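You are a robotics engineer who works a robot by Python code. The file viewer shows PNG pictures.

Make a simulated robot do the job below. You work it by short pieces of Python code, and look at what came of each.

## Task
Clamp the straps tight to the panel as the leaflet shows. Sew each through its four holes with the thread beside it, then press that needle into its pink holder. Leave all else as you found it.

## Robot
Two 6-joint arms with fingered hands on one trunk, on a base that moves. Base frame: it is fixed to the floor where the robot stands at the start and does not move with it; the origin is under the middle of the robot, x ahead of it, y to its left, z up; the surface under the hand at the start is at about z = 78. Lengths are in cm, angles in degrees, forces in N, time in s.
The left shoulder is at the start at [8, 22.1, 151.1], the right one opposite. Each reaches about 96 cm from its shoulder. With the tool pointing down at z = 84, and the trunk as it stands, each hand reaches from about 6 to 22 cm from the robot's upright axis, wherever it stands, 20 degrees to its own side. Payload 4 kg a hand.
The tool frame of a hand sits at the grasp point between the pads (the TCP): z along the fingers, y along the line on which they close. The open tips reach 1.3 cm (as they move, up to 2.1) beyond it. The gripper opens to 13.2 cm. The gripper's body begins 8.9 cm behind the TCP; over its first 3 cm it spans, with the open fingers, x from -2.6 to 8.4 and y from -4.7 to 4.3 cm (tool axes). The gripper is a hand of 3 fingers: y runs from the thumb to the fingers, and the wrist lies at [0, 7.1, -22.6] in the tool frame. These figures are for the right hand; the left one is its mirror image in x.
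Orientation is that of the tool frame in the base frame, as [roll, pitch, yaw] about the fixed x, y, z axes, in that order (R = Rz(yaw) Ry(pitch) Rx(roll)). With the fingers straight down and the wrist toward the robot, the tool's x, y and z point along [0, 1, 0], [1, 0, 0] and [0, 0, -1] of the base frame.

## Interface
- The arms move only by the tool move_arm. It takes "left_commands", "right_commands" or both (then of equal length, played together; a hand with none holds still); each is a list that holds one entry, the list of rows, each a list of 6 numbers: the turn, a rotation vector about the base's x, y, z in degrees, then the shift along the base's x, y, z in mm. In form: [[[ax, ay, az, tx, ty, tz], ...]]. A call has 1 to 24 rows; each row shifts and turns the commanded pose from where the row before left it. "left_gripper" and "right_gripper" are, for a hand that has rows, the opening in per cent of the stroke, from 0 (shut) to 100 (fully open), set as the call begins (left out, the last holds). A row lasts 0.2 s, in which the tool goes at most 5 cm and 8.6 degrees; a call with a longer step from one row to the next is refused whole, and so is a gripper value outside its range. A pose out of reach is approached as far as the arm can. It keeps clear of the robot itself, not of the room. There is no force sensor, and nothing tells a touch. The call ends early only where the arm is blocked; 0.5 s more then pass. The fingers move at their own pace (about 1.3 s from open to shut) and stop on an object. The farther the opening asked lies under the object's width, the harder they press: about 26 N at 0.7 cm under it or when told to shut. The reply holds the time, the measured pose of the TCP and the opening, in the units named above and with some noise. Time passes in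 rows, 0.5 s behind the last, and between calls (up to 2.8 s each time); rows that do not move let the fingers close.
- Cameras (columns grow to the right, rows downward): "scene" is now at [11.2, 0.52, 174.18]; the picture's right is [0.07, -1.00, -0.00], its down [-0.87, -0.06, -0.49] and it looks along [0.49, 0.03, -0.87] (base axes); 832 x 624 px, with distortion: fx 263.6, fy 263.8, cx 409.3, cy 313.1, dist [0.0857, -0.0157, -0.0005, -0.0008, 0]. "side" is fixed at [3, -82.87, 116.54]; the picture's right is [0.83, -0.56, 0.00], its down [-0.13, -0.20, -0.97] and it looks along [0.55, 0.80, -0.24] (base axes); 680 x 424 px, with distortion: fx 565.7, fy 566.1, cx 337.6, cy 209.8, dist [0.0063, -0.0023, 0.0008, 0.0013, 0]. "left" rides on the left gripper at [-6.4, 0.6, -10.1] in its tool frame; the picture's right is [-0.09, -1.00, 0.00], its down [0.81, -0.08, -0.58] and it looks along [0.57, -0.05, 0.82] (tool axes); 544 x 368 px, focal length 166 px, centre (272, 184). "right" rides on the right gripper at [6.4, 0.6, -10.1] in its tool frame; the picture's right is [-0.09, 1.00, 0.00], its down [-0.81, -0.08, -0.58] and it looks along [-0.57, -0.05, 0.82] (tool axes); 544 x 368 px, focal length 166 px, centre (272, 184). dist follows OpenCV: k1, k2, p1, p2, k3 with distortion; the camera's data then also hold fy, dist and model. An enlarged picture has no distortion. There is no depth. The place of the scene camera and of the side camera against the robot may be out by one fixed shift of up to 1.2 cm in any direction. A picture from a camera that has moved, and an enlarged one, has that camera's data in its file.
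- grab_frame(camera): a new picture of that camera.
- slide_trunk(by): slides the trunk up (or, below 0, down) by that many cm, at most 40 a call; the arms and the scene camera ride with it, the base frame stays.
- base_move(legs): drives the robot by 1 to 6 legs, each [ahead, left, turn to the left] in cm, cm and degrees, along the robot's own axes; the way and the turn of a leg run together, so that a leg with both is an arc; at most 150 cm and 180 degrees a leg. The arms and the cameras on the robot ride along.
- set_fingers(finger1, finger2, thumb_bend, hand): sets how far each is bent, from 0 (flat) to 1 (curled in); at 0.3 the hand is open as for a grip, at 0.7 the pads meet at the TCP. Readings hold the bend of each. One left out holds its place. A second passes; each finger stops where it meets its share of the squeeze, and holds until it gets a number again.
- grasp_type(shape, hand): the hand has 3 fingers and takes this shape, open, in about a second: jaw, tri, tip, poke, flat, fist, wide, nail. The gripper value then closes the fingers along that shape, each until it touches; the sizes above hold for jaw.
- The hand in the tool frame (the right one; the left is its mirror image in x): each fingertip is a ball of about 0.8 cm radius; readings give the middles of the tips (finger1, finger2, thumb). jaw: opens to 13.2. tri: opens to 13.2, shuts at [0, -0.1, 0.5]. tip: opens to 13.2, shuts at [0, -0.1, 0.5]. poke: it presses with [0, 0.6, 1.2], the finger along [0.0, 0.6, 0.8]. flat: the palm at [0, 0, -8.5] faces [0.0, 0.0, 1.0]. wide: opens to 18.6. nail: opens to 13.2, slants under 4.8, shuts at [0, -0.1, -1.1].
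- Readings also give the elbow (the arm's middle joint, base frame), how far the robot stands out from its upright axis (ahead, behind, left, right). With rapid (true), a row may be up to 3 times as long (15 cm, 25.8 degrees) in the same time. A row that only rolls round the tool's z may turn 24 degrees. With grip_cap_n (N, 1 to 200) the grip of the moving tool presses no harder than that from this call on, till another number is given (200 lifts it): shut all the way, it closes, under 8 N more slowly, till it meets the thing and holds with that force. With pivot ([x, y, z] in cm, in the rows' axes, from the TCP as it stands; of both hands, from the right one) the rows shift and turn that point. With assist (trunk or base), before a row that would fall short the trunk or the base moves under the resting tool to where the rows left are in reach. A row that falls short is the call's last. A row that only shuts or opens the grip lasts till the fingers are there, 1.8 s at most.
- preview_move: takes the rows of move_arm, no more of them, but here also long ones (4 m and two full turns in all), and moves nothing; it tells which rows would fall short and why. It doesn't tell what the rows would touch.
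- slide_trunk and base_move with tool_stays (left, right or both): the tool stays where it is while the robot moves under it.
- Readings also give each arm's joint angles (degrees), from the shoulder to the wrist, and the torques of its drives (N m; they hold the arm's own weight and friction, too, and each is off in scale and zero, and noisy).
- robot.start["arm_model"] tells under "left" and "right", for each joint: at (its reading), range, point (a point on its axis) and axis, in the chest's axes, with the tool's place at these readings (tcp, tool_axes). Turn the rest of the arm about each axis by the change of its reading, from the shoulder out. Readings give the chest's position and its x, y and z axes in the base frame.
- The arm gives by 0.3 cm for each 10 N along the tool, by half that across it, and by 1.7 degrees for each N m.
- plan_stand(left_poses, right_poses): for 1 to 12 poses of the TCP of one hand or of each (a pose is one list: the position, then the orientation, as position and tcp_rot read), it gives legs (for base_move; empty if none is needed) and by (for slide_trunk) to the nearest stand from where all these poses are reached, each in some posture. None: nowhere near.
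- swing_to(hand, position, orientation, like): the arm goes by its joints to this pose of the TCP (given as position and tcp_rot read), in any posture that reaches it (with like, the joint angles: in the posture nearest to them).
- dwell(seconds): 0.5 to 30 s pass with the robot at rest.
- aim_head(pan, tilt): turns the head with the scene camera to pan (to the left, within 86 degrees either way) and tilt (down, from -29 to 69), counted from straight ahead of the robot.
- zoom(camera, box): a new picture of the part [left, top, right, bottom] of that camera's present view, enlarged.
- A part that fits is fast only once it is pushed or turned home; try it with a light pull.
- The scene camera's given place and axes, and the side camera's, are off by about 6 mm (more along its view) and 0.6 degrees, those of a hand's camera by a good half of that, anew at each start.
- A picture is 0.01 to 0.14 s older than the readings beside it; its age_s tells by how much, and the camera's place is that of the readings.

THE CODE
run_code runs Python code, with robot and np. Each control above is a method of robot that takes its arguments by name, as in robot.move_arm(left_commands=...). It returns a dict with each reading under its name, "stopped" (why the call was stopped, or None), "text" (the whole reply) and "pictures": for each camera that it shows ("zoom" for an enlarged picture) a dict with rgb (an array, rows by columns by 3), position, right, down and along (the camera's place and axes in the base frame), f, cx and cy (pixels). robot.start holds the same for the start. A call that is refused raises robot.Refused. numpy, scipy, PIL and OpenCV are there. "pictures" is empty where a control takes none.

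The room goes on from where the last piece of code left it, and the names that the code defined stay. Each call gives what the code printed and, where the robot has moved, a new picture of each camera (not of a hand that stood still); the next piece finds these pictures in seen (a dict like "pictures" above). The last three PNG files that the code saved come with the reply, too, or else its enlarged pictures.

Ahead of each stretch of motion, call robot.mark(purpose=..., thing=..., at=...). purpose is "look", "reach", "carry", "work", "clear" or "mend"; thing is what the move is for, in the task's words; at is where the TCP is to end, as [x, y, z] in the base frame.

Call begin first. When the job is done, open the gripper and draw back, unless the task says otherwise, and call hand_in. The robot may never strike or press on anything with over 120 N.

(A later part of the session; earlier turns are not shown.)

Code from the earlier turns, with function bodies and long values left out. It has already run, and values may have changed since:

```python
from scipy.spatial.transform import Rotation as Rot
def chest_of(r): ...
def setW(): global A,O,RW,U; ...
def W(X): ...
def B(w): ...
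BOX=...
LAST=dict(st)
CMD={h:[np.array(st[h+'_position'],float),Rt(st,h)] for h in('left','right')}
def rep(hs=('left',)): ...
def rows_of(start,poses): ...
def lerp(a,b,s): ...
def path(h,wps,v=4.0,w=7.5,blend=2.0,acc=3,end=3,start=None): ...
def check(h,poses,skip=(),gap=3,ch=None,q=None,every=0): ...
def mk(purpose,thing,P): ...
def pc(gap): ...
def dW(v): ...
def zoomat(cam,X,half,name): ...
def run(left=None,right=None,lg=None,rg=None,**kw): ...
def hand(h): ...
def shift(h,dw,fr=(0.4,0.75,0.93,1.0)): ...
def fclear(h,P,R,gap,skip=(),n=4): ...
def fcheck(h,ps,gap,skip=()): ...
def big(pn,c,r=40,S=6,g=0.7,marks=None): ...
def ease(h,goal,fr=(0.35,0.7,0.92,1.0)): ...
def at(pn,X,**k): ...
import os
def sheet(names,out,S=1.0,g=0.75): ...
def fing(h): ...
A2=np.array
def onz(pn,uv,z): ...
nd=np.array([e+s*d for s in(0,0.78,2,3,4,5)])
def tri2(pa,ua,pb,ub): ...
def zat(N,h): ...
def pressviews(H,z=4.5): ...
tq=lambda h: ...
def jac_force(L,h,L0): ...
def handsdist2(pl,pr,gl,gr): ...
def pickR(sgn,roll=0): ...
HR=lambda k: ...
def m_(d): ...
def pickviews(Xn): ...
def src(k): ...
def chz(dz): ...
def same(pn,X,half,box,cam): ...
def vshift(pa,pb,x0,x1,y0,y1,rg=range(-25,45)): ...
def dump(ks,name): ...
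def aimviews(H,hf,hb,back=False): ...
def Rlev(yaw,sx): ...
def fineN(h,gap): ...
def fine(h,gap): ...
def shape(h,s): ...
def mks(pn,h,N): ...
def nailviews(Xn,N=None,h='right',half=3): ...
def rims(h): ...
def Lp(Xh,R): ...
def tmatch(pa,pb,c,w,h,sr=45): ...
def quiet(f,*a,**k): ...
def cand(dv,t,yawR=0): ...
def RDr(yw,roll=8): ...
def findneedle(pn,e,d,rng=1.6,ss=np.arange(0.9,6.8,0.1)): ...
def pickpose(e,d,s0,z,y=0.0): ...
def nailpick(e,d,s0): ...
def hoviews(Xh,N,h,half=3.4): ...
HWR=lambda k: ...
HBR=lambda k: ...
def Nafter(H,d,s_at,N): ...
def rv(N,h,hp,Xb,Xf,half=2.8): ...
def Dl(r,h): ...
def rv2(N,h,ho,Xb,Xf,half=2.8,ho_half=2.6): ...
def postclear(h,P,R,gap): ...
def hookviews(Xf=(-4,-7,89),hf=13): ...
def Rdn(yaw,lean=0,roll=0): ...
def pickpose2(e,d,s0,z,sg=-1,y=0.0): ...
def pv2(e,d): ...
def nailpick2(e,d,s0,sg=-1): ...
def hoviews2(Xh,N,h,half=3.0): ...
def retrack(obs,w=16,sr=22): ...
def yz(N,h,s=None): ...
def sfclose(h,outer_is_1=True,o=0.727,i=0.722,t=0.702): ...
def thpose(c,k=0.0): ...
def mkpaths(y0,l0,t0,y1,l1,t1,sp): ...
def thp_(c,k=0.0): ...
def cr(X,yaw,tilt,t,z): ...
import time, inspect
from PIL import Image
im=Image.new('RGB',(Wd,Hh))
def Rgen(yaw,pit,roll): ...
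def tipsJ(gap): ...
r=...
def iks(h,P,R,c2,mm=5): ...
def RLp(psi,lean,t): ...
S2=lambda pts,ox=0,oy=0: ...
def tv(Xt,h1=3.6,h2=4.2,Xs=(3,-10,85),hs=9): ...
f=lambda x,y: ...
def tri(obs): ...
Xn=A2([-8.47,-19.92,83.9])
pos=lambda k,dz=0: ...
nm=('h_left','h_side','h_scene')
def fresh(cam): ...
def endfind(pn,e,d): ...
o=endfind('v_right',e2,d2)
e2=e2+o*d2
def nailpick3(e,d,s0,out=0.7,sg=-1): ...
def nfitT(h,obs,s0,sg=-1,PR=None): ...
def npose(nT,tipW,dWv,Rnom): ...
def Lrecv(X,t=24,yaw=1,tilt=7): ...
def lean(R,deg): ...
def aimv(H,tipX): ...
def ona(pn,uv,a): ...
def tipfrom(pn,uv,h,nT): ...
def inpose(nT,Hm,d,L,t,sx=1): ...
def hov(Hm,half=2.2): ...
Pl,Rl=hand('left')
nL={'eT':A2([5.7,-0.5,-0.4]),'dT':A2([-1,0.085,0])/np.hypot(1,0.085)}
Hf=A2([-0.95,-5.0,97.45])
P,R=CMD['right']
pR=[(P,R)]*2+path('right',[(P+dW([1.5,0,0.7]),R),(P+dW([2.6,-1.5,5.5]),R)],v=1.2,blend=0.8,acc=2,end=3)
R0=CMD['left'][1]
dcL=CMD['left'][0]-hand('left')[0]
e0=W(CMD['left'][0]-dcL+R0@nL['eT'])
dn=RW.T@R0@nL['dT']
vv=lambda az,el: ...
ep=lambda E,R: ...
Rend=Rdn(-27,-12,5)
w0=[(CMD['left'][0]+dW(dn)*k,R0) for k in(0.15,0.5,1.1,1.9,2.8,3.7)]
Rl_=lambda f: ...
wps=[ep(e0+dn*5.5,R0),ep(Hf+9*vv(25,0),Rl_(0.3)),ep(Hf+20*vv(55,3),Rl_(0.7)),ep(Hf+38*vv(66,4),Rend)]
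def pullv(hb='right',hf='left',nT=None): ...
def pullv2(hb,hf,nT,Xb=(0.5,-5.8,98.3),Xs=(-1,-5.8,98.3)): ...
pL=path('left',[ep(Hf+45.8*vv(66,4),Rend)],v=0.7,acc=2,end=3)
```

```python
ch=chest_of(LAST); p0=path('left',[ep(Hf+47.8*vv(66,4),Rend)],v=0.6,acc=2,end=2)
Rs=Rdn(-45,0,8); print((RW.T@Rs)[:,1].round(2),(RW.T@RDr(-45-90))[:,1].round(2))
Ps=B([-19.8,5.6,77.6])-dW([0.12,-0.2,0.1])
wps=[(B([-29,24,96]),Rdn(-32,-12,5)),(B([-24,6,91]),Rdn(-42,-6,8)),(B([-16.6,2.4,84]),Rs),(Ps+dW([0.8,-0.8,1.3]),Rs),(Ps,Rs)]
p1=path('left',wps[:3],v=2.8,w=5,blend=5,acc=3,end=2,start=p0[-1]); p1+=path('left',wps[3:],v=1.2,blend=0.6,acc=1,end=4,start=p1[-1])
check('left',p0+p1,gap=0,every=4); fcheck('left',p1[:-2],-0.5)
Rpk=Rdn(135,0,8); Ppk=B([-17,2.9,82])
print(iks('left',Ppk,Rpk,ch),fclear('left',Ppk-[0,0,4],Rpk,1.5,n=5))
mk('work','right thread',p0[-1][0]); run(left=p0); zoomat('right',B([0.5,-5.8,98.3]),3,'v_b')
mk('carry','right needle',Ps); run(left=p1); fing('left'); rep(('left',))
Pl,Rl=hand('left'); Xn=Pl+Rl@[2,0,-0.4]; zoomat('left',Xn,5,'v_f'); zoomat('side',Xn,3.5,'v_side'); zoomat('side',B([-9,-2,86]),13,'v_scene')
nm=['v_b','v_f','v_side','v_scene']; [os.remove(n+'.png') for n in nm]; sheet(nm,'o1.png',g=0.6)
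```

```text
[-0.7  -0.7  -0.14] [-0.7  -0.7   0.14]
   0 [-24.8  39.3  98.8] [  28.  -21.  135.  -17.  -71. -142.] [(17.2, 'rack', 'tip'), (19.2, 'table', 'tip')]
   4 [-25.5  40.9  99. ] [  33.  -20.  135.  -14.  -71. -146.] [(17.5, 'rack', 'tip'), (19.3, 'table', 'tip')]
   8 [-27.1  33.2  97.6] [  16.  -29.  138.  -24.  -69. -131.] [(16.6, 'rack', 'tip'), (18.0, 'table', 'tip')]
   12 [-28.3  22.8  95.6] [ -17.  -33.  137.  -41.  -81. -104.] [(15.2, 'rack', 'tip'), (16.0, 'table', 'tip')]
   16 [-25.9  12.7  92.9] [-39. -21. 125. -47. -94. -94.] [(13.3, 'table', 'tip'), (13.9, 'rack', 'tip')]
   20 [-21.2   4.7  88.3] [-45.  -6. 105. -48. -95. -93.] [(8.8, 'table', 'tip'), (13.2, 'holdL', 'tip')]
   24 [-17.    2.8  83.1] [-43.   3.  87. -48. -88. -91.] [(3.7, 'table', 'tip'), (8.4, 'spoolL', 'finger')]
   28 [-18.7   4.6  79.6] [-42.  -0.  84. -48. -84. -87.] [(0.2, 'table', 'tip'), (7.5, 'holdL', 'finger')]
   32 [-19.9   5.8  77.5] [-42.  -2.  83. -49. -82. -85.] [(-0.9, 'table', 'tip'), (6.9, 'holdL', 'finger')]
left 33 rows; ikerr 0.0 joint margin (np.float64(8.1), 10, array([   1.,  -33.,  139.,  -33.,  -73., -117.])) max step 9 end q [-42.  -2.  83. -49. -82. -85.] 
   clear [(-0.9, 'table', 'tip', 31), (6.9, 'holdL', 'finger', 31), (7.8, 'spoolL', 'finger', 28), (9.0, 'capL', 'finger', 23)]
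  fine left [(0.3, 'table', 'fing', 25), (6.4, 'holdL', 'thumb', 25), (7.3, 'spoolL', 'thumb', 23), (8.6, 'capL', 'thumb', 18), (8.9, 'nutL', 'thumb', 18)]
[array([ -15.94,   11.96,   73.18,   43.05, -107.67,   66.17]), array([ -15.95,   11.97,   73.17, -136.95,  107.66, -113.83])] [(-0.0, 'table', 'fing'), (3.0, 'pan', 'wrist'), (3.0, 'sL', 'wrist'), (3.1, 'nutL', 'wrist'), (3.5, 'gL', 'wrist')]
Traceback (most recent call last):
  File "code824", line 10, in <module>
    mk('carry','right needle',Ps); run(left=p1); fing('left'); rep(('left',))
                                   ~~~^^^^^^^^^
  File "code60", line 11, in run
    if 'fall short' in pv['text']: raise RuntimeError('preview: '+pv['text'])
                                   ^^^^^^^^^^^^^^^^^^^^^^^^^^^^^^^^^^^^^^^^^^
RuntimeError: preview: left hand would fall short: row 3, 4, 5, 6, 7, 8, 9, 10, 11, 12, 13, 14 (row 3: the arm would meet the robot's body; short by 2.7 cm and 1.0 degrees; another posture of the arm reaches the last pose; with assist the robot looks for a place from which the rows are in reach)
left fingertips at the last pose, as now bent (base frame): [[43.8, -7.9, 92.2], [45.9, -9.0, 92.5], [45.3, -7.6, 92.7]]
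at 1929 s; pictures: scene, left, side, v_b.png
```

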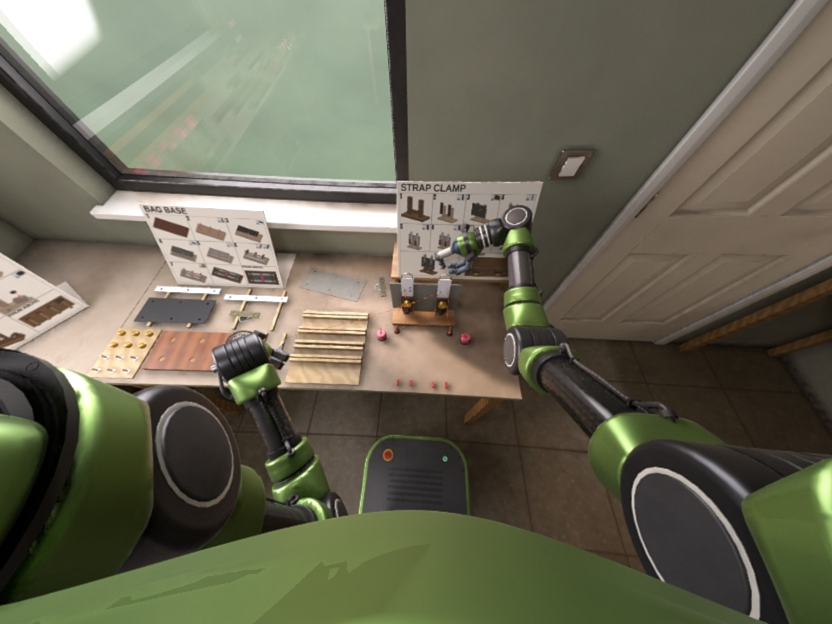

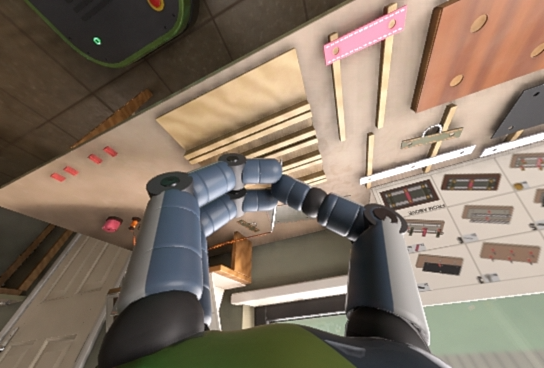

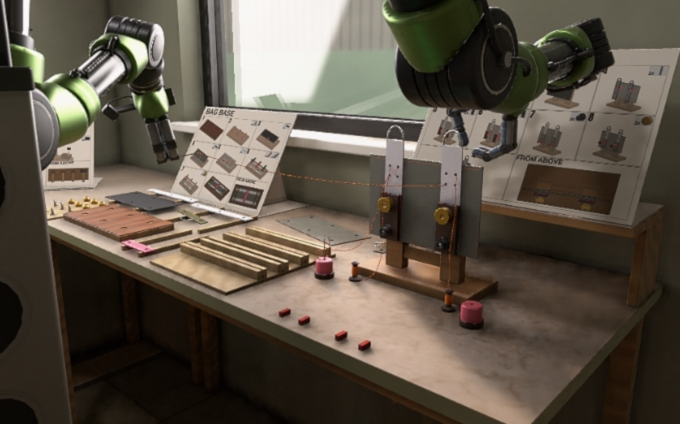

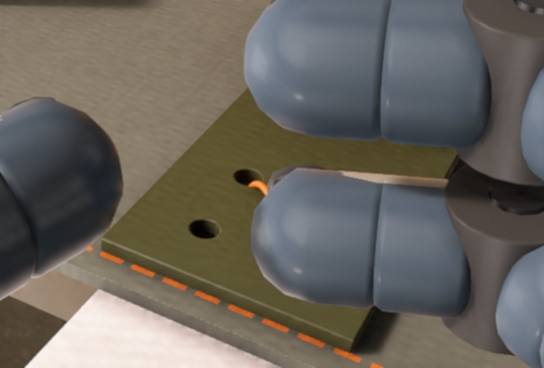

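```python
def prev(h,ps):
    k=-(-len(ps)//24); c=CMD[h]; sub=[ps[i] for i in np.unique(np.linspace(0,len(ps)-1,min(24,len(ps))).round().astype(int))]
    t=robot.preview_move(**{h+'_commands':[rows_of(c,sub)]})['text']; return 'fall short' not in t, t[:160]
Rs=Rdn(-45,0,-8); Ps=B([-19.8,5.6,77.6])-dW([0.12,-0.2,0.1])
ok=False
for wa,wb in (((B([-19.5,30,105]),Rdn(-27,-18,0)),(B([-21,11,101]),Rdn(-34,-20,-4))),((B([-19,29,101]),Rdn(-25,-12,0)),(B([-20,11,97]),Rdn(-32,-14,-4)))):
    wps=[wa,wb,(B([-17.2,2.8,86]),Rdn(-45,-4,-8)),(Ps+dW([0.8,-0.8,1.3]),Rs),(Ps,Rs)]
    p1=path('left',wps[:3],v=2.8,w=5,blend=5,acc=3,end=2); p1+=path('left',wps[3:],v=1.3,blend=0.6,acc=1,end=4,start=p1[-1])
    check('left',p1,gap=0); ok,t=prev('left',p1); print(ok,t)
    if ok: break
assert ok
mk('carry','right needle',Ps); run(left=p1); fing('left'); rep(('left',))
Pl,Rl=hand('left'); Xn=Pl+Rl@[2,0,-0.4]; zoomat('left',Xn,5,'v_f'); zoomat('side',Xn,3.5,'v_side'); zoomat('side',B([-9,-2,86]),13,'v_scene'); zoomat('scene',B([-12,0,80]),13,'v_b')
nm=['v_b','v_f','v_side','v_scene']; [os.remove(n+'.png') for n in nm]; sheet(nm,'o1.png',g=0.6)
Rpk=Rdn(135,0,-8); Ppk=B([-17,2.9,82]); print(iks('left',Ppk,Rpk,ch),fclear('left',Ppk-[0,0,4],Rpk,1.5,n=5))
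```

```text
left 29 rows; ikerr 0.0 joint margin (np.float64(6.3), 6, array([   5.,  -14.,  141.,  -24.,  -90., -124.])) max step 7 end q [-32.  -2.  85. -32. -78. -97.] 
   clear [(-0.9, 'table', 'tip', 27), (5.5, 'holdL', 'finger', 26), (6.6, 'spoolL', 'finger', 25), (9.0, 'capL', 'finger', 19)]
True every row is in reach
left fingertips at the last pose, as now bent (base frame): [[48.8, -8.6, 78.8], [50.8, -9.9, 78.8], [50.3, -8.4, 78.9]]
left t 1935.6 [[-1.22, 0.48, -1.15], [1.17, 0.43, -1.26], [-0.04, -0.47, -1.42]] D 0.92
left t 1935.6 W [-19.9    5.52  77.66] meas-cmd [ 0.02 -0.28  0.16] [-0.3 -0.3  0. ] gap 0.01 q [-33.  -2.  87. -32. -78. -97.]
[array([ -23.36,    7.04,   82.87,   30.21, -101.25,   71.46]), array([ -23.36,    7.05,   82.86, -149.79,  101.23, -108.54])] [(-0.0, 'table', 'thumb'), (5.3, 'spoolL', 'fing'), (6.6, 'holdL', 'hub'), (7.1, 'nutL', 'wrist'), (7.2, 'sL', 'wrist')]
at 1936 s; pictures: scene, left, side, o1.png
```

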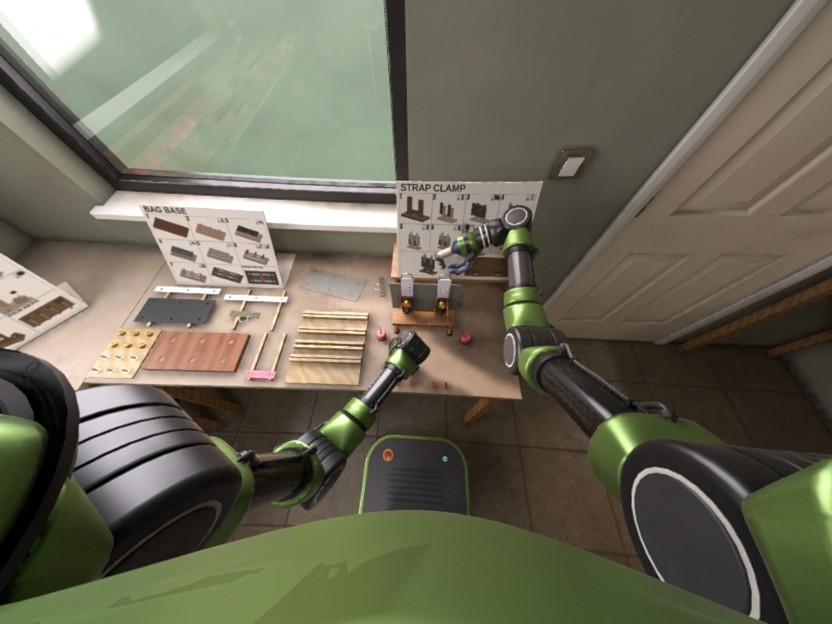

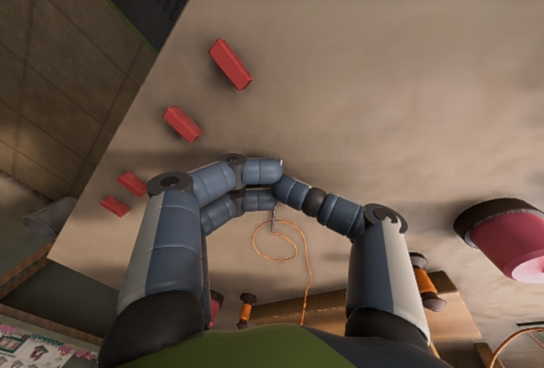

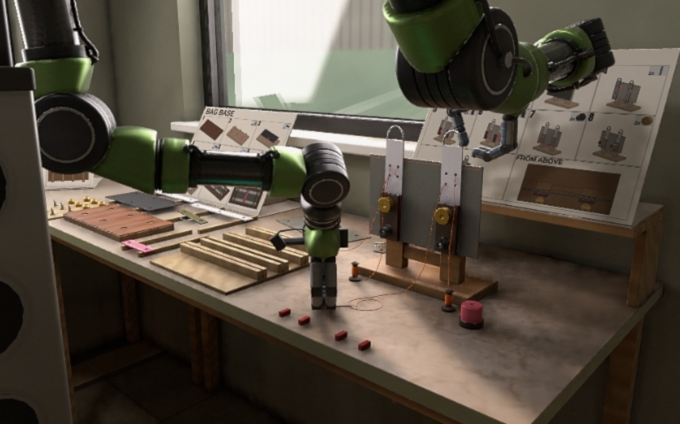

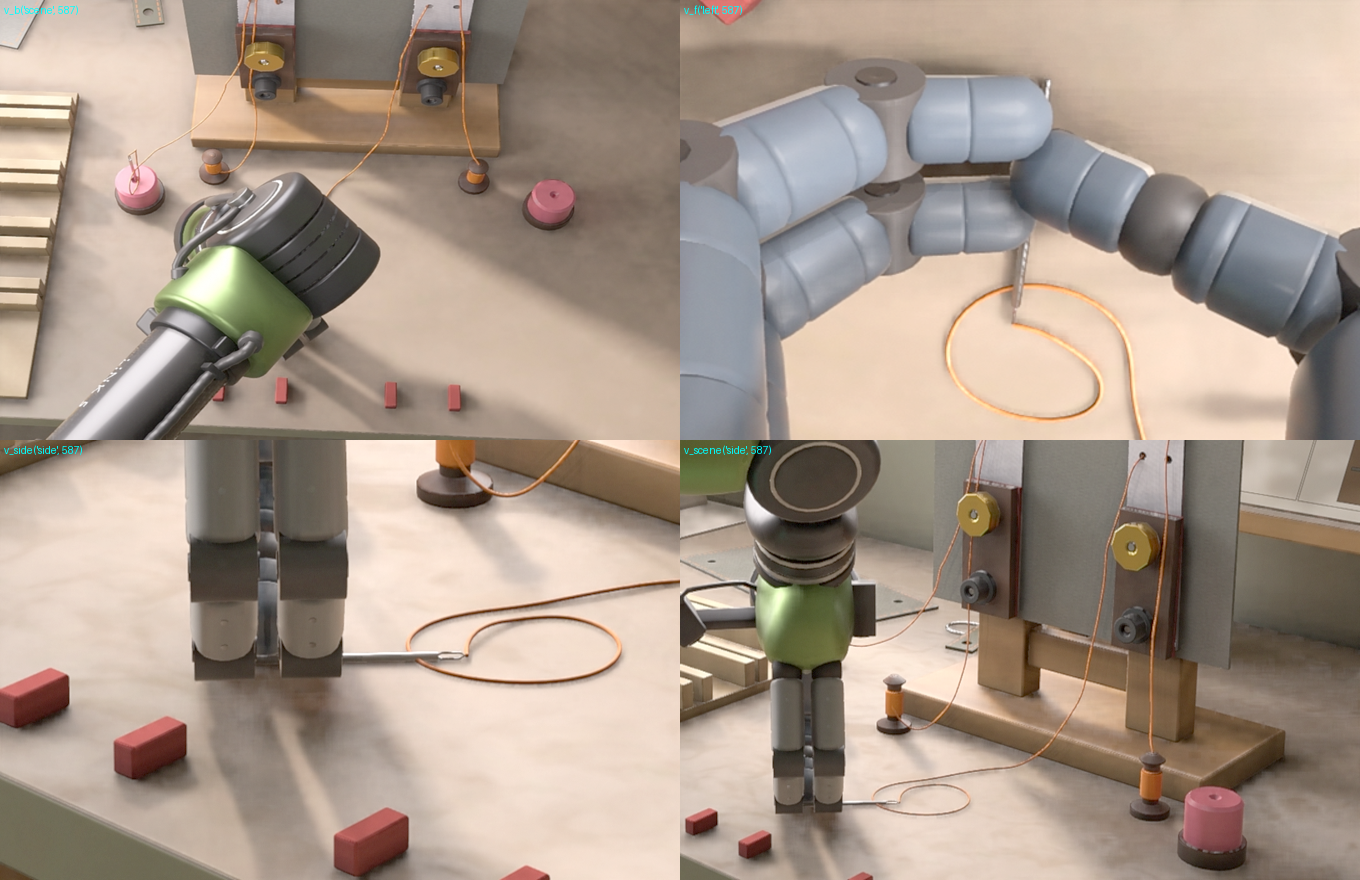

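```python
P,R=CMD['left']; Pn=P+dW([-0.5,4.2,0])
p1=[(P+(Pn-P)*f+[0,0,z],R) for f,z in((0.06,0.3),(0.25,0.5),(0.52,0.5),(0.78,0.45),(0.94,0.25),(1,0))]; fcheck('left',p1,-0.5)
mk('carry','right needle',Pn); run(left=p1)
Pl,Rl=hand('left'); eL=W(Pl+Rl@A2([5.65,-0.25,-0.4])); tL=W(Pl+Rl@A2([-1.55,-0.12,-0.4])); dL_=(tL-eL)*[1,1,0]; dL_/=np.linalg.norm(dL_); eL[2]=78.18
yw=np.degrees(np.arctan2(dL_[1],dL_[0])); Rpk=Rdn(yw,0,-8); Ppk=B(eL+1.9*dL_); Ppk[2]=81.3
p2=[(Pn,R)]*2+path('left',[(Pn+[0,0,2.2],R),(Pn*0.7+Ppk*0.3+[0,0,2.6],Rdn(15,0,-8)),(Pn*0.3+Ppk*0.7+[0,0,1.6],Rdn(75,0,-8)),(Ppk,Rpk)],v=1.2,w=8.3,blend=1,acc=2,end=2); check('left',p2,gap=1.6); fcheck('left',p2[4:],1.6); print(yw,len(p2))
mk('reach','right needle',Ppk); run(left=p2,lg=pc(1.6)); rep(('left',))
Xn=B(eL+3.6*dL_); zoomat('left',Xn,5.5,'v_left'); zoomat('side',Xn,4,'v_side'); os.remove('v_left.png'); os.remove('v_side.png')
r=findneedle('v_left',eL,dL_,rng=2.0); print(eL,dL_,r,findneedle('v_side',eL,dL_,rng=2.0)); o=endfind('v_left',r[0],r[1]); print(o)
nd=[np.array([B(r[0]+(s+o)*r[1]) for s in(0,0.78,2,3,4.4,6,7.2)])]
im=Image.new('RGB',(1360,680)); im.paste(big('v_left',(272,184),r=170,S=2,g=0.9,marks=nd),(0,0)); im.paste(at('v_side',Xn,r=170,S=2,g=0.9,marks=nd),(680,0)); im.save('o1.png'); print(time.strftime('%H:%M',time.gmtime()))
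```

```text
fine left [(-0.2, 'table', 'thumb', 5), (4.1, 'holdL', 'thumb', 3), (5.8, 'rack', 'thumb', 5), (7.0, 'spoolL', 'thumb', 0), (10.4, 'standbase', 'thumb', 0)]
left 27 rows; ikerr 0.0 joint margin (np.float64(-6.7), 17, array([ -22.,    5.,   84.,   -0., -122.,   -0.])) max step 9 end q [ -18.    4.   85.   29. -103.   67.] 
   clear [(-0.9, 'table', 'tip', 0), (4.4, 'holdL', 'finger', 0), (5.9, 'rack', 'finger', 6), (6.0, 'spoolL', 'tip', 25)]
  fine left [(1.9, 'table', 'thumb', 0), (4.7, 'holdL', 'thumb', 0), (5.1, 'rack', 'thumb', 2), (5.5, 'spoolL', 'hub', 21), (7.1, 'sL', 'wrist', 16)]
136.08685367216705 27
Traceback (most recent call last):
  File "code826", line 7, in <module>
    mk('reach','right needle',Ppk); run(left=p2,lg=pc(1.6)); rep(('left',))
                                    ~~~^^^^^^^^^^^^^^^^^^^^
  File "code60", line 11, in run
    if 'fall short' in pv['text']: raise RuntimeError('preview: '+pv['text'])
                                   ^^^^^^^^^^^^^^^^^^^^^^^^^^^^^^^^^^^^^^^^^^
RuntimeError: preview: left hand would fall short: row 14 (row 14: joint 5 at its end (1 is at the shoulder); short by 0.3 cm and 7.0 degrees; the last pose is in reach with the trunk moved by 5.0 cm; with assist the robot looks for a place from which the rows are in reach)
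left fingertips at the last pose, as now bent (base frame): [[49.5, -7.1, 82.8], [51.1, -5.3, 82.8], [49.5, -5.5, 82.8]]
at 1937 s; pictures: scene, left, side
```

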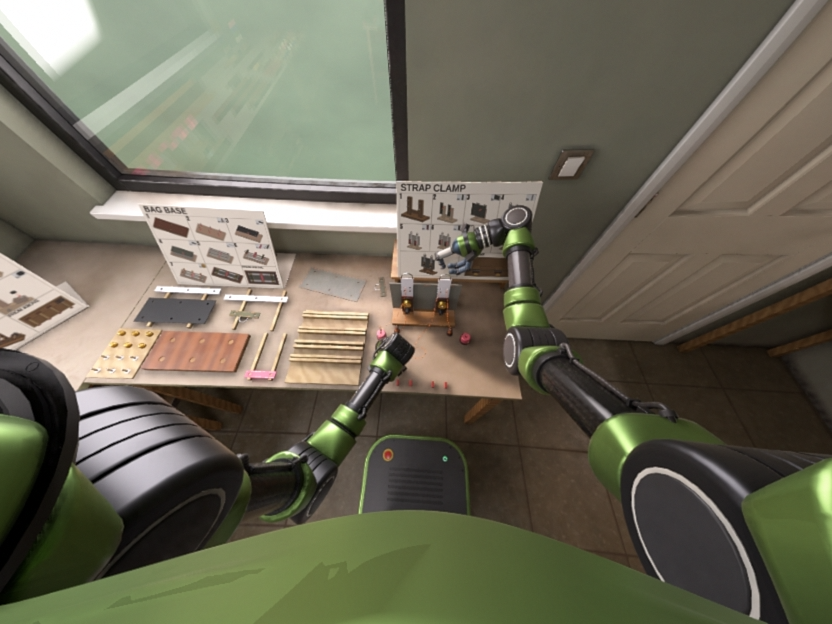

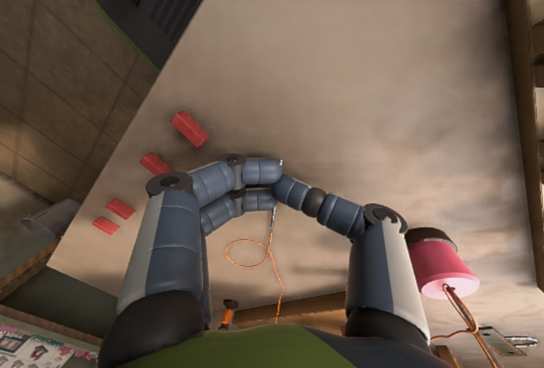

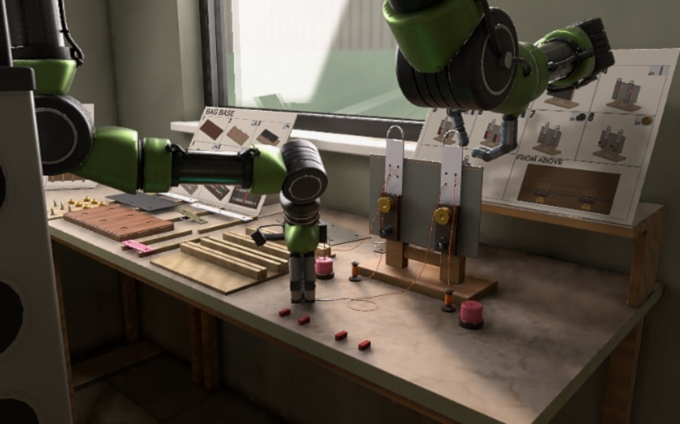

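```python
p2=[(Pn,R)]*2+path('left',[(Pn+[0,0,2.2],R),(Pn*0.7+Ppk*0.3+[0,0,3.0],Rdn(15,-6,-19)),(Pn*0.3+Ppk*0.7+[0,0,2.0],Rdn(75,5,-22)),(Ppk,Rpk)],v=1.2,w=8.3,blend=1,acc=2,end=2); check('left',p2,gap=1.6); fcheck('left',p2[4:],1.6); print(yw,len(p2))
assert prev('left',p2)[0]
mk('reach','right needle',Ppk); run(left=p2,lg=pc(1.6)); rep(('left',))
def lookneedle(h,e,d,rng=2.0):
    Xn=B(e+3.6*d); fresh(h); fresh('side'); zoomat(h,Xn,5.5,'v_'+h); zoomat('side',Xn,4,'v_side'); os.remove('v_'+h+'.png'); os.remove('v_side.png')
    r=findneedle('v_'+h,e,d,rng=rng); o=endfind('v_'+h,r[0],r[1]); print(e,d,r,o,'side',findneedle('v_side',e,d,rng=rng))
    nd=[np.array([B(r[0]+(s+o)*r[1]) for s in(0,0.78,2,3,4.4,6,7.2)])]
    im=Image.new('RGB',(1360,680)); im.paste(big('v_'+h,(272,184),r=170,S=2,g=0.9,marks=nd),(0,0)); im.paste(at('v_side',Xn,r=170,S=2,g=0.9,marks=nd),(680,0)); im.save('o2.png'); return r[0]+o*r[1],r[1],r[2],o
eN,dN,sc,o=lookneedle('left',eL,dL_)
```

```text
left 27 rows; ikerr 0.0 joint margin (np.float64(4.5), 20, array([ -20.,   -1.,   92.,   13., -110.,   23.])) max step 9 end q [ -18.    4.   85.   29. -103.   67.] 
   clear [(-0.9, 'table', 'tip', 0), (4.4, 'holdL', 'finger', 0), (5.4, 'rack', 'finger', 8), (6.0, 'spoolL', 'tip', 26)]
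  fine left [(1.9, 'table', 'thumb', 0), (4.6, 'rack', 'thumb', 3), (4.7, 'holdL', 'thumb', 0), (5.5, 'spoolL', 'hub', 22), (7.9, 'sL', 'wrist', 22)]
136.08685367216705 27
left t 1944.6 W [-17.41   7.17  81.34] meas-cmd [ 0.06 -0.14  0.04] [-0.   0.3  0.2] gap 1.54 q [ -18.    3.   87.   29. -103.   68.]
[-16.1    5.99  78.18] [-0.72  0.69 -0.  ] (array([-15.13,   7.  ,  78.18]), array([-0.74,  0.68,  0.  ]), np.float64(1.7), np.float64(-1.32)) 0.95 side (array([-15.01,   7.21,  78.18]), array([-0.83,  0.55,  0.  ]), np.float64(1.7), np.float64(-1.0))
at 1945 s; pictures: scene, left, side, o2.png
```

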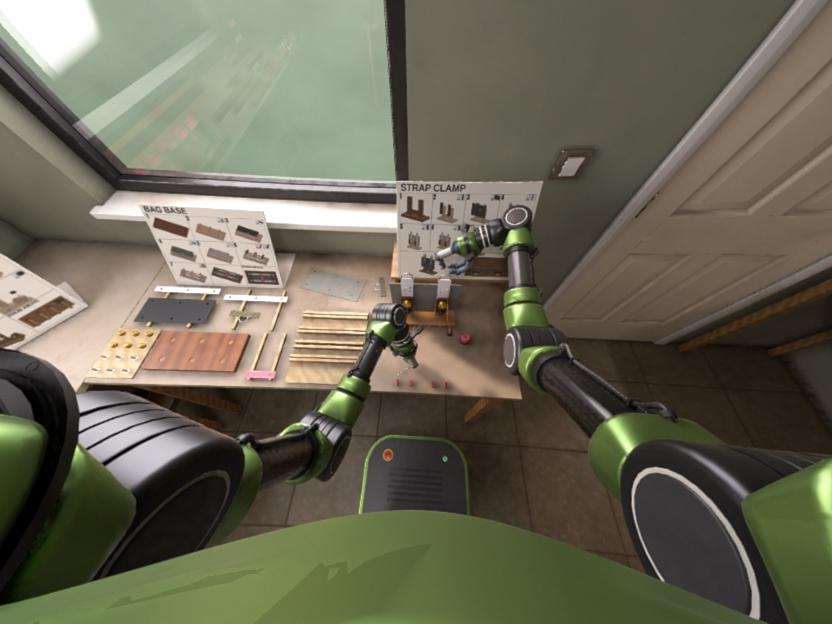

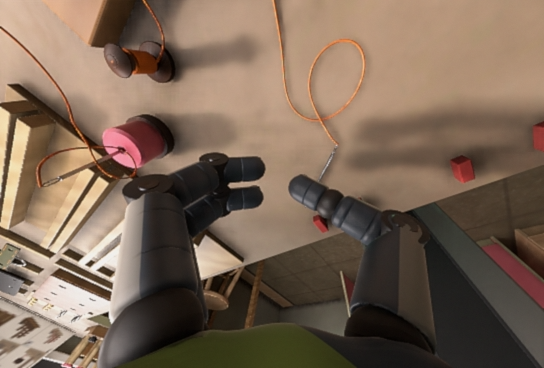

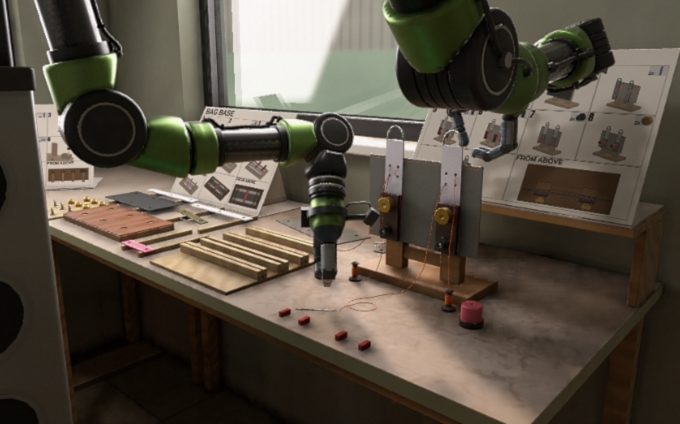

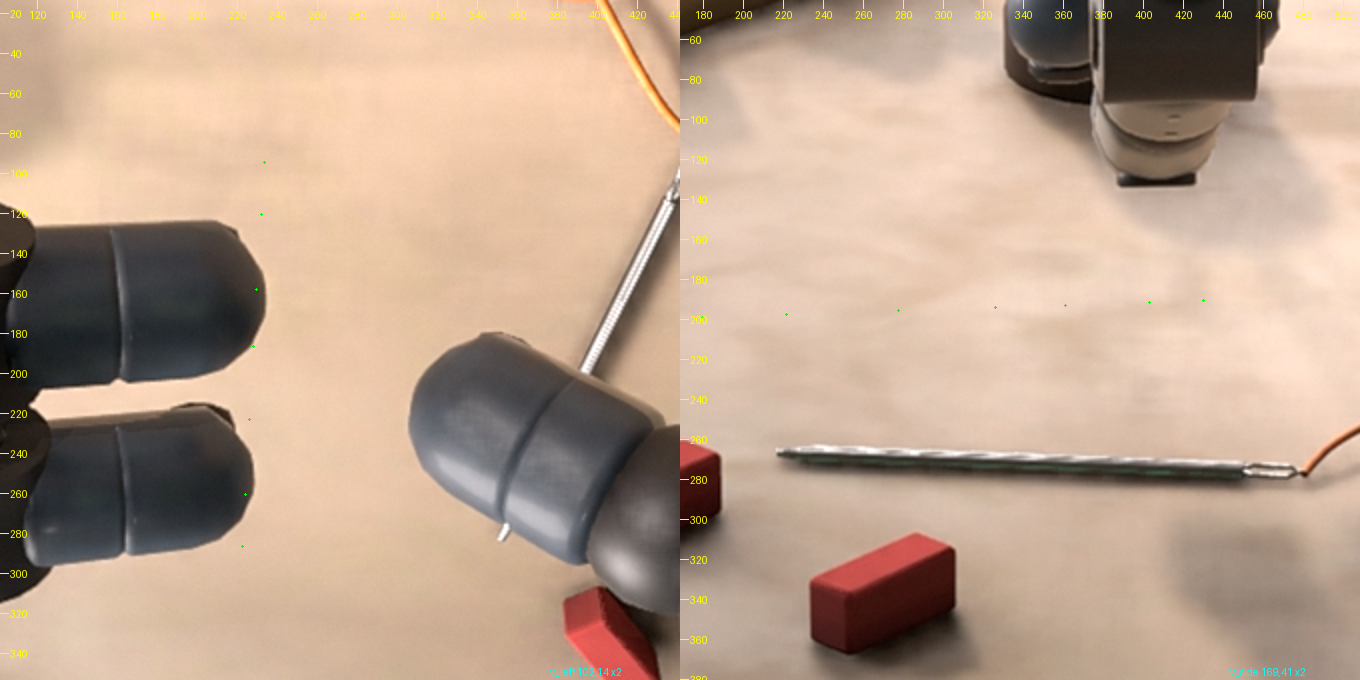

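```python
blk=[onz('v_b',(x*832/680,y*624/440),78.8) for x,y in((222,392),(282,391),(390,395),(454,398))]; print([b.round(1) for b in blk])
for i,b in enumerate(blk): BOX['blk%d'%i]=((-27.2,-25.2),(b[1]-0.45,b[1]+0.45),(78,79.1))
eS,tS=onz('v_side',(479,276),78.18),onz('v_side',(217,267),78.18); tLc=onz('v_left',(351,283),78.18); jL=onz('v_left',(437,113),78.18); d0=(tLc-jL)/np.linalg.norm(tLc-jL); e0_=tLc-7.2*d0; offS=(e0_+tLc-eS-tS)/2; print(eS,tS,e0_,tLc,offS)
def widefind(pn,e,d,rng,angs=(-20,0,20)):
    out=[]
    for an in angs:
        dd=Rot.from_euler('z',an,degrees=True).apply(d); r=findneedle(pn,e+3.6*d-3.6*dd,dd,rng=rng); out.append(r)
    r=max(out,key=lambda r:r[2]); o=endfind(pn,r[0],r[1]); return r[0]+o*r[1],r[1],r[2]
fresh('side'); zoomat('side',B(e0_+3.6*d0+[-1,0,0]),4,'v_side'); e1,d1,sc=widefind('v_side',e0_-offS+[-1,0,0],d0,2.4); e1=e1+offS; print('now',e1,d1,sc,'moved',e1+1.9*d1-(e0_+1.9*d0))
def pickL(e,d,s0,z,h='left',sg=1):
    Rg=Rdn(np.degrees(np.arctan2(sg*d[1],sg*d[0])),0,-8); dc=CMD[h][0]-hand(h)[0]; Pg=B(e+s0*d)-Rg@[0,-0.1,-0.25]; Pg[2]=z; return Pg+dc,Rg
Pg,Rg=pickL(e1,d1,1.9,77.6); print([c for c in fclear('left',Pg,Rg,1.4,n=6) if c[1]!='table'])
at('v_side',B(e1-offS+3.6*d1),r=170,S=2,g=0.9,marks=[np.array([B(e1-offS+s*d1) for s in(0,0.78,2,3,4.4,6,7.2)])]).save('o2.png')
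```

```text
[array([-26.7,   7.8,  78.8]), array([-26.4,   3.6,  78.8]), array([-26.4,  -3.9,  78.8]), array([-26.4,  -8.4,  78.8])]
[-19.29   2.64  78.18] [-23.68   8.31  78.18] [-18.91   2.88  78.18] [-23.28   8.6   78.18] [0.39 0.27 0.  ]
now [-19.     2.2   78.18] [-0.72  0.69  0.  ] 1.8 moved [-0.31 -0.88  0.  ]
[(2.2, 'blk1', 'thumb'), (2.3, 'blk2', 'thumb'), (4.3, 'blk0', 'fing'), (6.2, 'blk3', 'thumb'), (7.8, 'spoolL', 'hub')]
at 1948 s; pictures: v_side.png, o2.png
```

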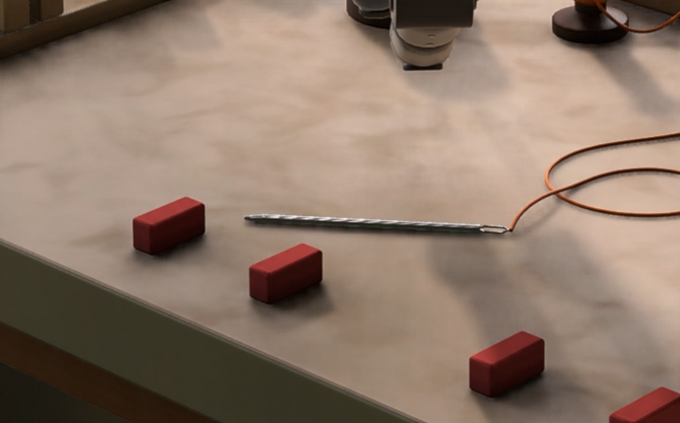

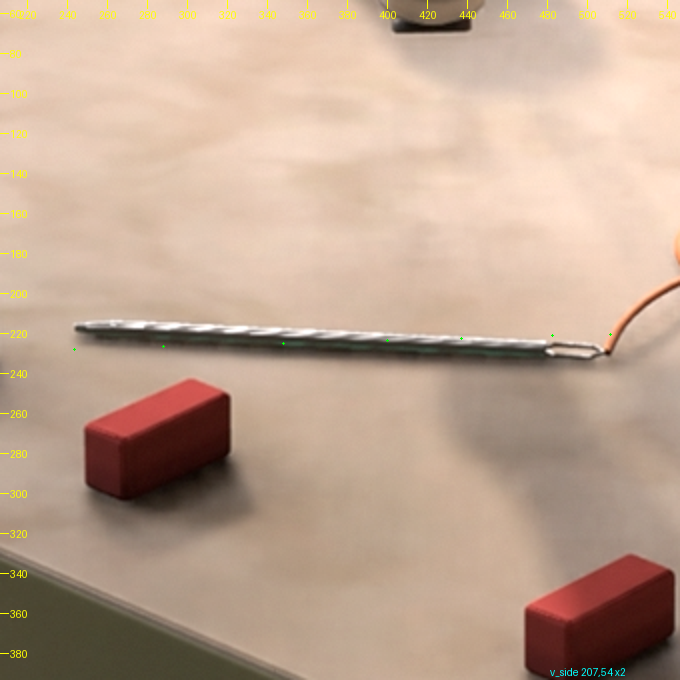

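```python
eS,tS=onz('v_side',(510,229),78.18),onz('v_side',(243,217),78.18); dS=(tS-eS)/np.linalg.norm(tS-eS); eS=(eS+tS)/2-3.6*dS; nv=A2([-dS[1],dS[0],0]); print(eS,dS,nv)
fresh('side'); zoomat('side',B(eS+3.6*dS+0.6*nv),4,'v_side'); os.remove('v_side.png'); r=findneedle('v_side',eS+0.6*nv,dS,rng=1.3); o=endfind('v_side',r[0],r[1]); e1,d1=r[0]+o*r[1],r[1]; mv=((e1+1.9*d1)-(eS+1.9*dS))@nv; print(r,o,'moved',mv)
assert r[2]>1.8
vel=np.clip(mv/3.0,0,0.5); e1=e1+offS+nv*vel*1.3
Pg,Rg=pickL(e1,d1,1.9,79.1); mk('reach','right needle',Pg); run(left=path('left',[(Pg,Rg)],v=1.6,w=5,acc=2,end=2),lg=pc(1.5))
zoomat('left',B(e1+3.6*d1),4.6,'p_left'); os.remove('p_left.png'); r=findneedle('p_left',e1,d1,rng=0.8); o=endfind('p_left',r[0],r[1]); print(r,o); e2,d2_=r[0]+np.clip(o,-0.4,0.4)*r[1],r[1]
big('p_left',(272,184),r=170,S=2,g=0.9,marks=[np.array([B(e2+s*d2_) for s in(0,0.78,2,3,4.4,6,7.2)])]).save('o2.png')
assert r[2]>1.5
def pickgo(h,e,d,s0,sg,gap=1.3,out=0.7):
    Pg,Rg=pickL(e,d,s0,77.6,h,sg); kw={h[0]+'g':pc(gap)}; cl=[c for c in fclear(h,Pg,Rg,gap,n=6) if c[1]!='table']; print(cl[:2]); assert cl[0][0]>0.15
    mk('reach','right needle',Pg); run(**{h:ease(h,(Pg,Rg),(0.45,0.82,1.0))},**kw); Xn=B(e+s0*d); zoomat(h,Xn,4.4,'a_h')
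    run(**{h:shift(h,[0,0,-0.15],(0.5,1,1,1)),h[0]+'g':0},grip_cap_n=6); fing(h); rep((h,)); zoomat('side',Xn,3,'a_side')
    P,R=CMD[h]; ks=((0.1,0.08),(0.25,0.17),(0.45,0.3),(0.6,0.6),(0.7,1.1),(0.7,1.9))
    mk('carry','right needle',P+dW(-d*out)+[0,0,2]); run(**{h:[(P+dW(-d*k)+[0,0,z],R) for k,z in ks],h[0]+'g':0},grip_cap_n=6); fing(h); Xn=hand(h)[0]+dW(d)*1.2; zoomat('side',Xn,3.2,'b_side'); zoomat(h,Xn,4.4,'b_h')
    nm=['a_h','a_side','b_h','b_side']; [os.remove(n+'.png') for n in nm]; sheet(nm,'o1.png')
pickgo('left',e2+nv*vel*1.2,d2_,1.9,1)
```

```text
[-19.84   1.61  78.18] [-0.59  0.81  0.  ] [-0.81 -0.59  0.  ]
(array([-19.85,   1.6 ,  78.18]), array([-0.58,  0.81,  0.  ]), np.float64(1.0), np.float64(-0.62)) -0.2 moved 0.0011098080767574757
Traceback (most recent call last):
  File "code829", line 3, in <module>
    assert r[2]>1.8
           ^^^^^^^^
AssertionError
at 1951 s; pictures: 4467_zoom.png
```

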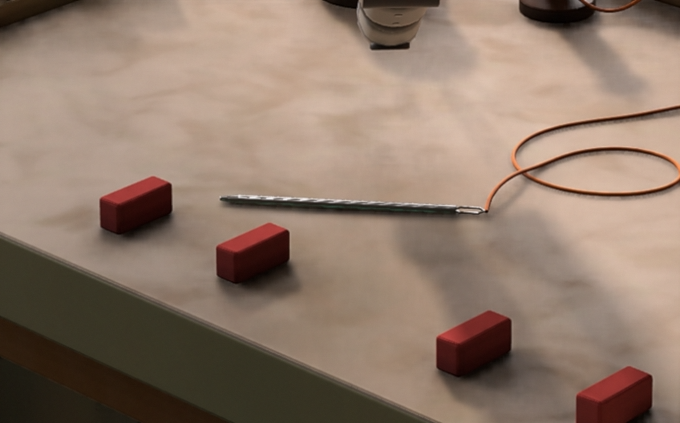

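```python
eS2,tS2=onz('v_side',(486,210),78.18),onz('v_side',(220,199),78.18); d1=(tS2-eS2)/np.linalg.norm(tS2-eS2); e1=(eS2+tS2)/2-3.6*d1; print(e1,d1,e1-eS); e1=e1+offS+(e1-eS)*0.8
Pg,Rg=pickL(e1,d1,1.9,79.1); mk('reach','right needle',Pg); run(left=path('left',[(Pg,Rg)],v=1.5,w=5,acc=2,end=3),lg=pc(1.4))
zoomat('left',B(e1+3.6*d1),4.6,'p_left'); os.remove('p_left.png'); r=findneedle('p_left',e1,d1,rng=0.8); o=endfind('p_left',r[0],r[1]); print(r,o); e2,d2_=r[0]+np.clip(o,-0.4,0.4)*r[1],r[1]
big('p_left',(272,184),r=170,S=2,g=0.9,marks=[np.array([B(e2+s*d2_) for s in(0,0.78,2,3,4.4,6,7.2)])]).save('o2.png')
def pickgo(h,e,d,s0,sg,gap=1.1,out=0.7):
    Pg,Rg=pickL(e,d,s0,77.6,h,sg); kw={h[0]+'g':pc(gap)}; cl=[c for c in fclear(h,Pg,Rg,gap,n=6) if c[1]!='table']; print(cl[:2]); assert cl[0][0]>0.15
    mk('reach','right needle',Pg); run(**{h:ease(h,(Pg,Rg),(0.45,0.82,1.0))},**kw); Xn=B(e+s0*d); zoomat(h,Xn,4.4,'a_h')
    run(**{h:shift(h,[0,0,-0.15],(0.5,1,1,1)),h[0]+'g':0},grip_cap_n=6); fing(h); rep((h,)); zoomat('side',Xn,3,'a_side')
    P,R=CMD[h]; ks=((0.1,0.08),(0.25,0.17),(0.45,0.3),(0.6,0.6),(0.7,1.1),(0.7,1.9))
    mk('carry','right needle',P+dW(-d*out)+[0,0,2]); run(**{h:[(P+dW(-d*k)+[0,0,z],R) for k,z in ks],h[0]+'g':0},grip_cap_n=6); fing(h); Xn=hand(h)[0]+dW(d)*1.2; zoomat('side',Xn,3.2,'b_side'); zoomat(h,Xn,4.4,'b_h')
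    nm=['a_h','a_side','b_h','b_side']; [os.remove(n+'.png') for n in nm]; sheet(nm,'o1.png')
assert r[2]>1.5
pickgo('left',e2,d2_,1.9,1)
```

```text
[-19.73   1.34  78.18] [-0.6  0.8  0. ] [ 0.1  -0.27  0.  ]
(array([-19.5 ,   1.22,  78.18]), array([-0.6,  0.8,  0. ]), np.float64(3.2), np.float64(0.28)) 0.15
[(1.9, 'blk1', 'thumb'), (2.5, 'blk2', 'thumb')]
left t 1955.9 [[-1.28, 0.52, -1.1], [1.2, 0.48, -1.17], [-0.01, -0.59, -1.45]] D 1.09
left t 1955.9 W [-20.4    2.9   77.73] meas-cmd [ 0.17 -0.26  0.23] [-0.2  0.3  0.1] gap 0.0 q [-26.   3.  80.  29. -99.  63.]
left t 1957.7 [[-1.28, 0.52, -1.1], [1.2, 0.48, -1.17], [-0.02, -0.57, -1.29]] D 1.07
at 1958 s; pictures: scene, left, side, o2.png, o1.png
```

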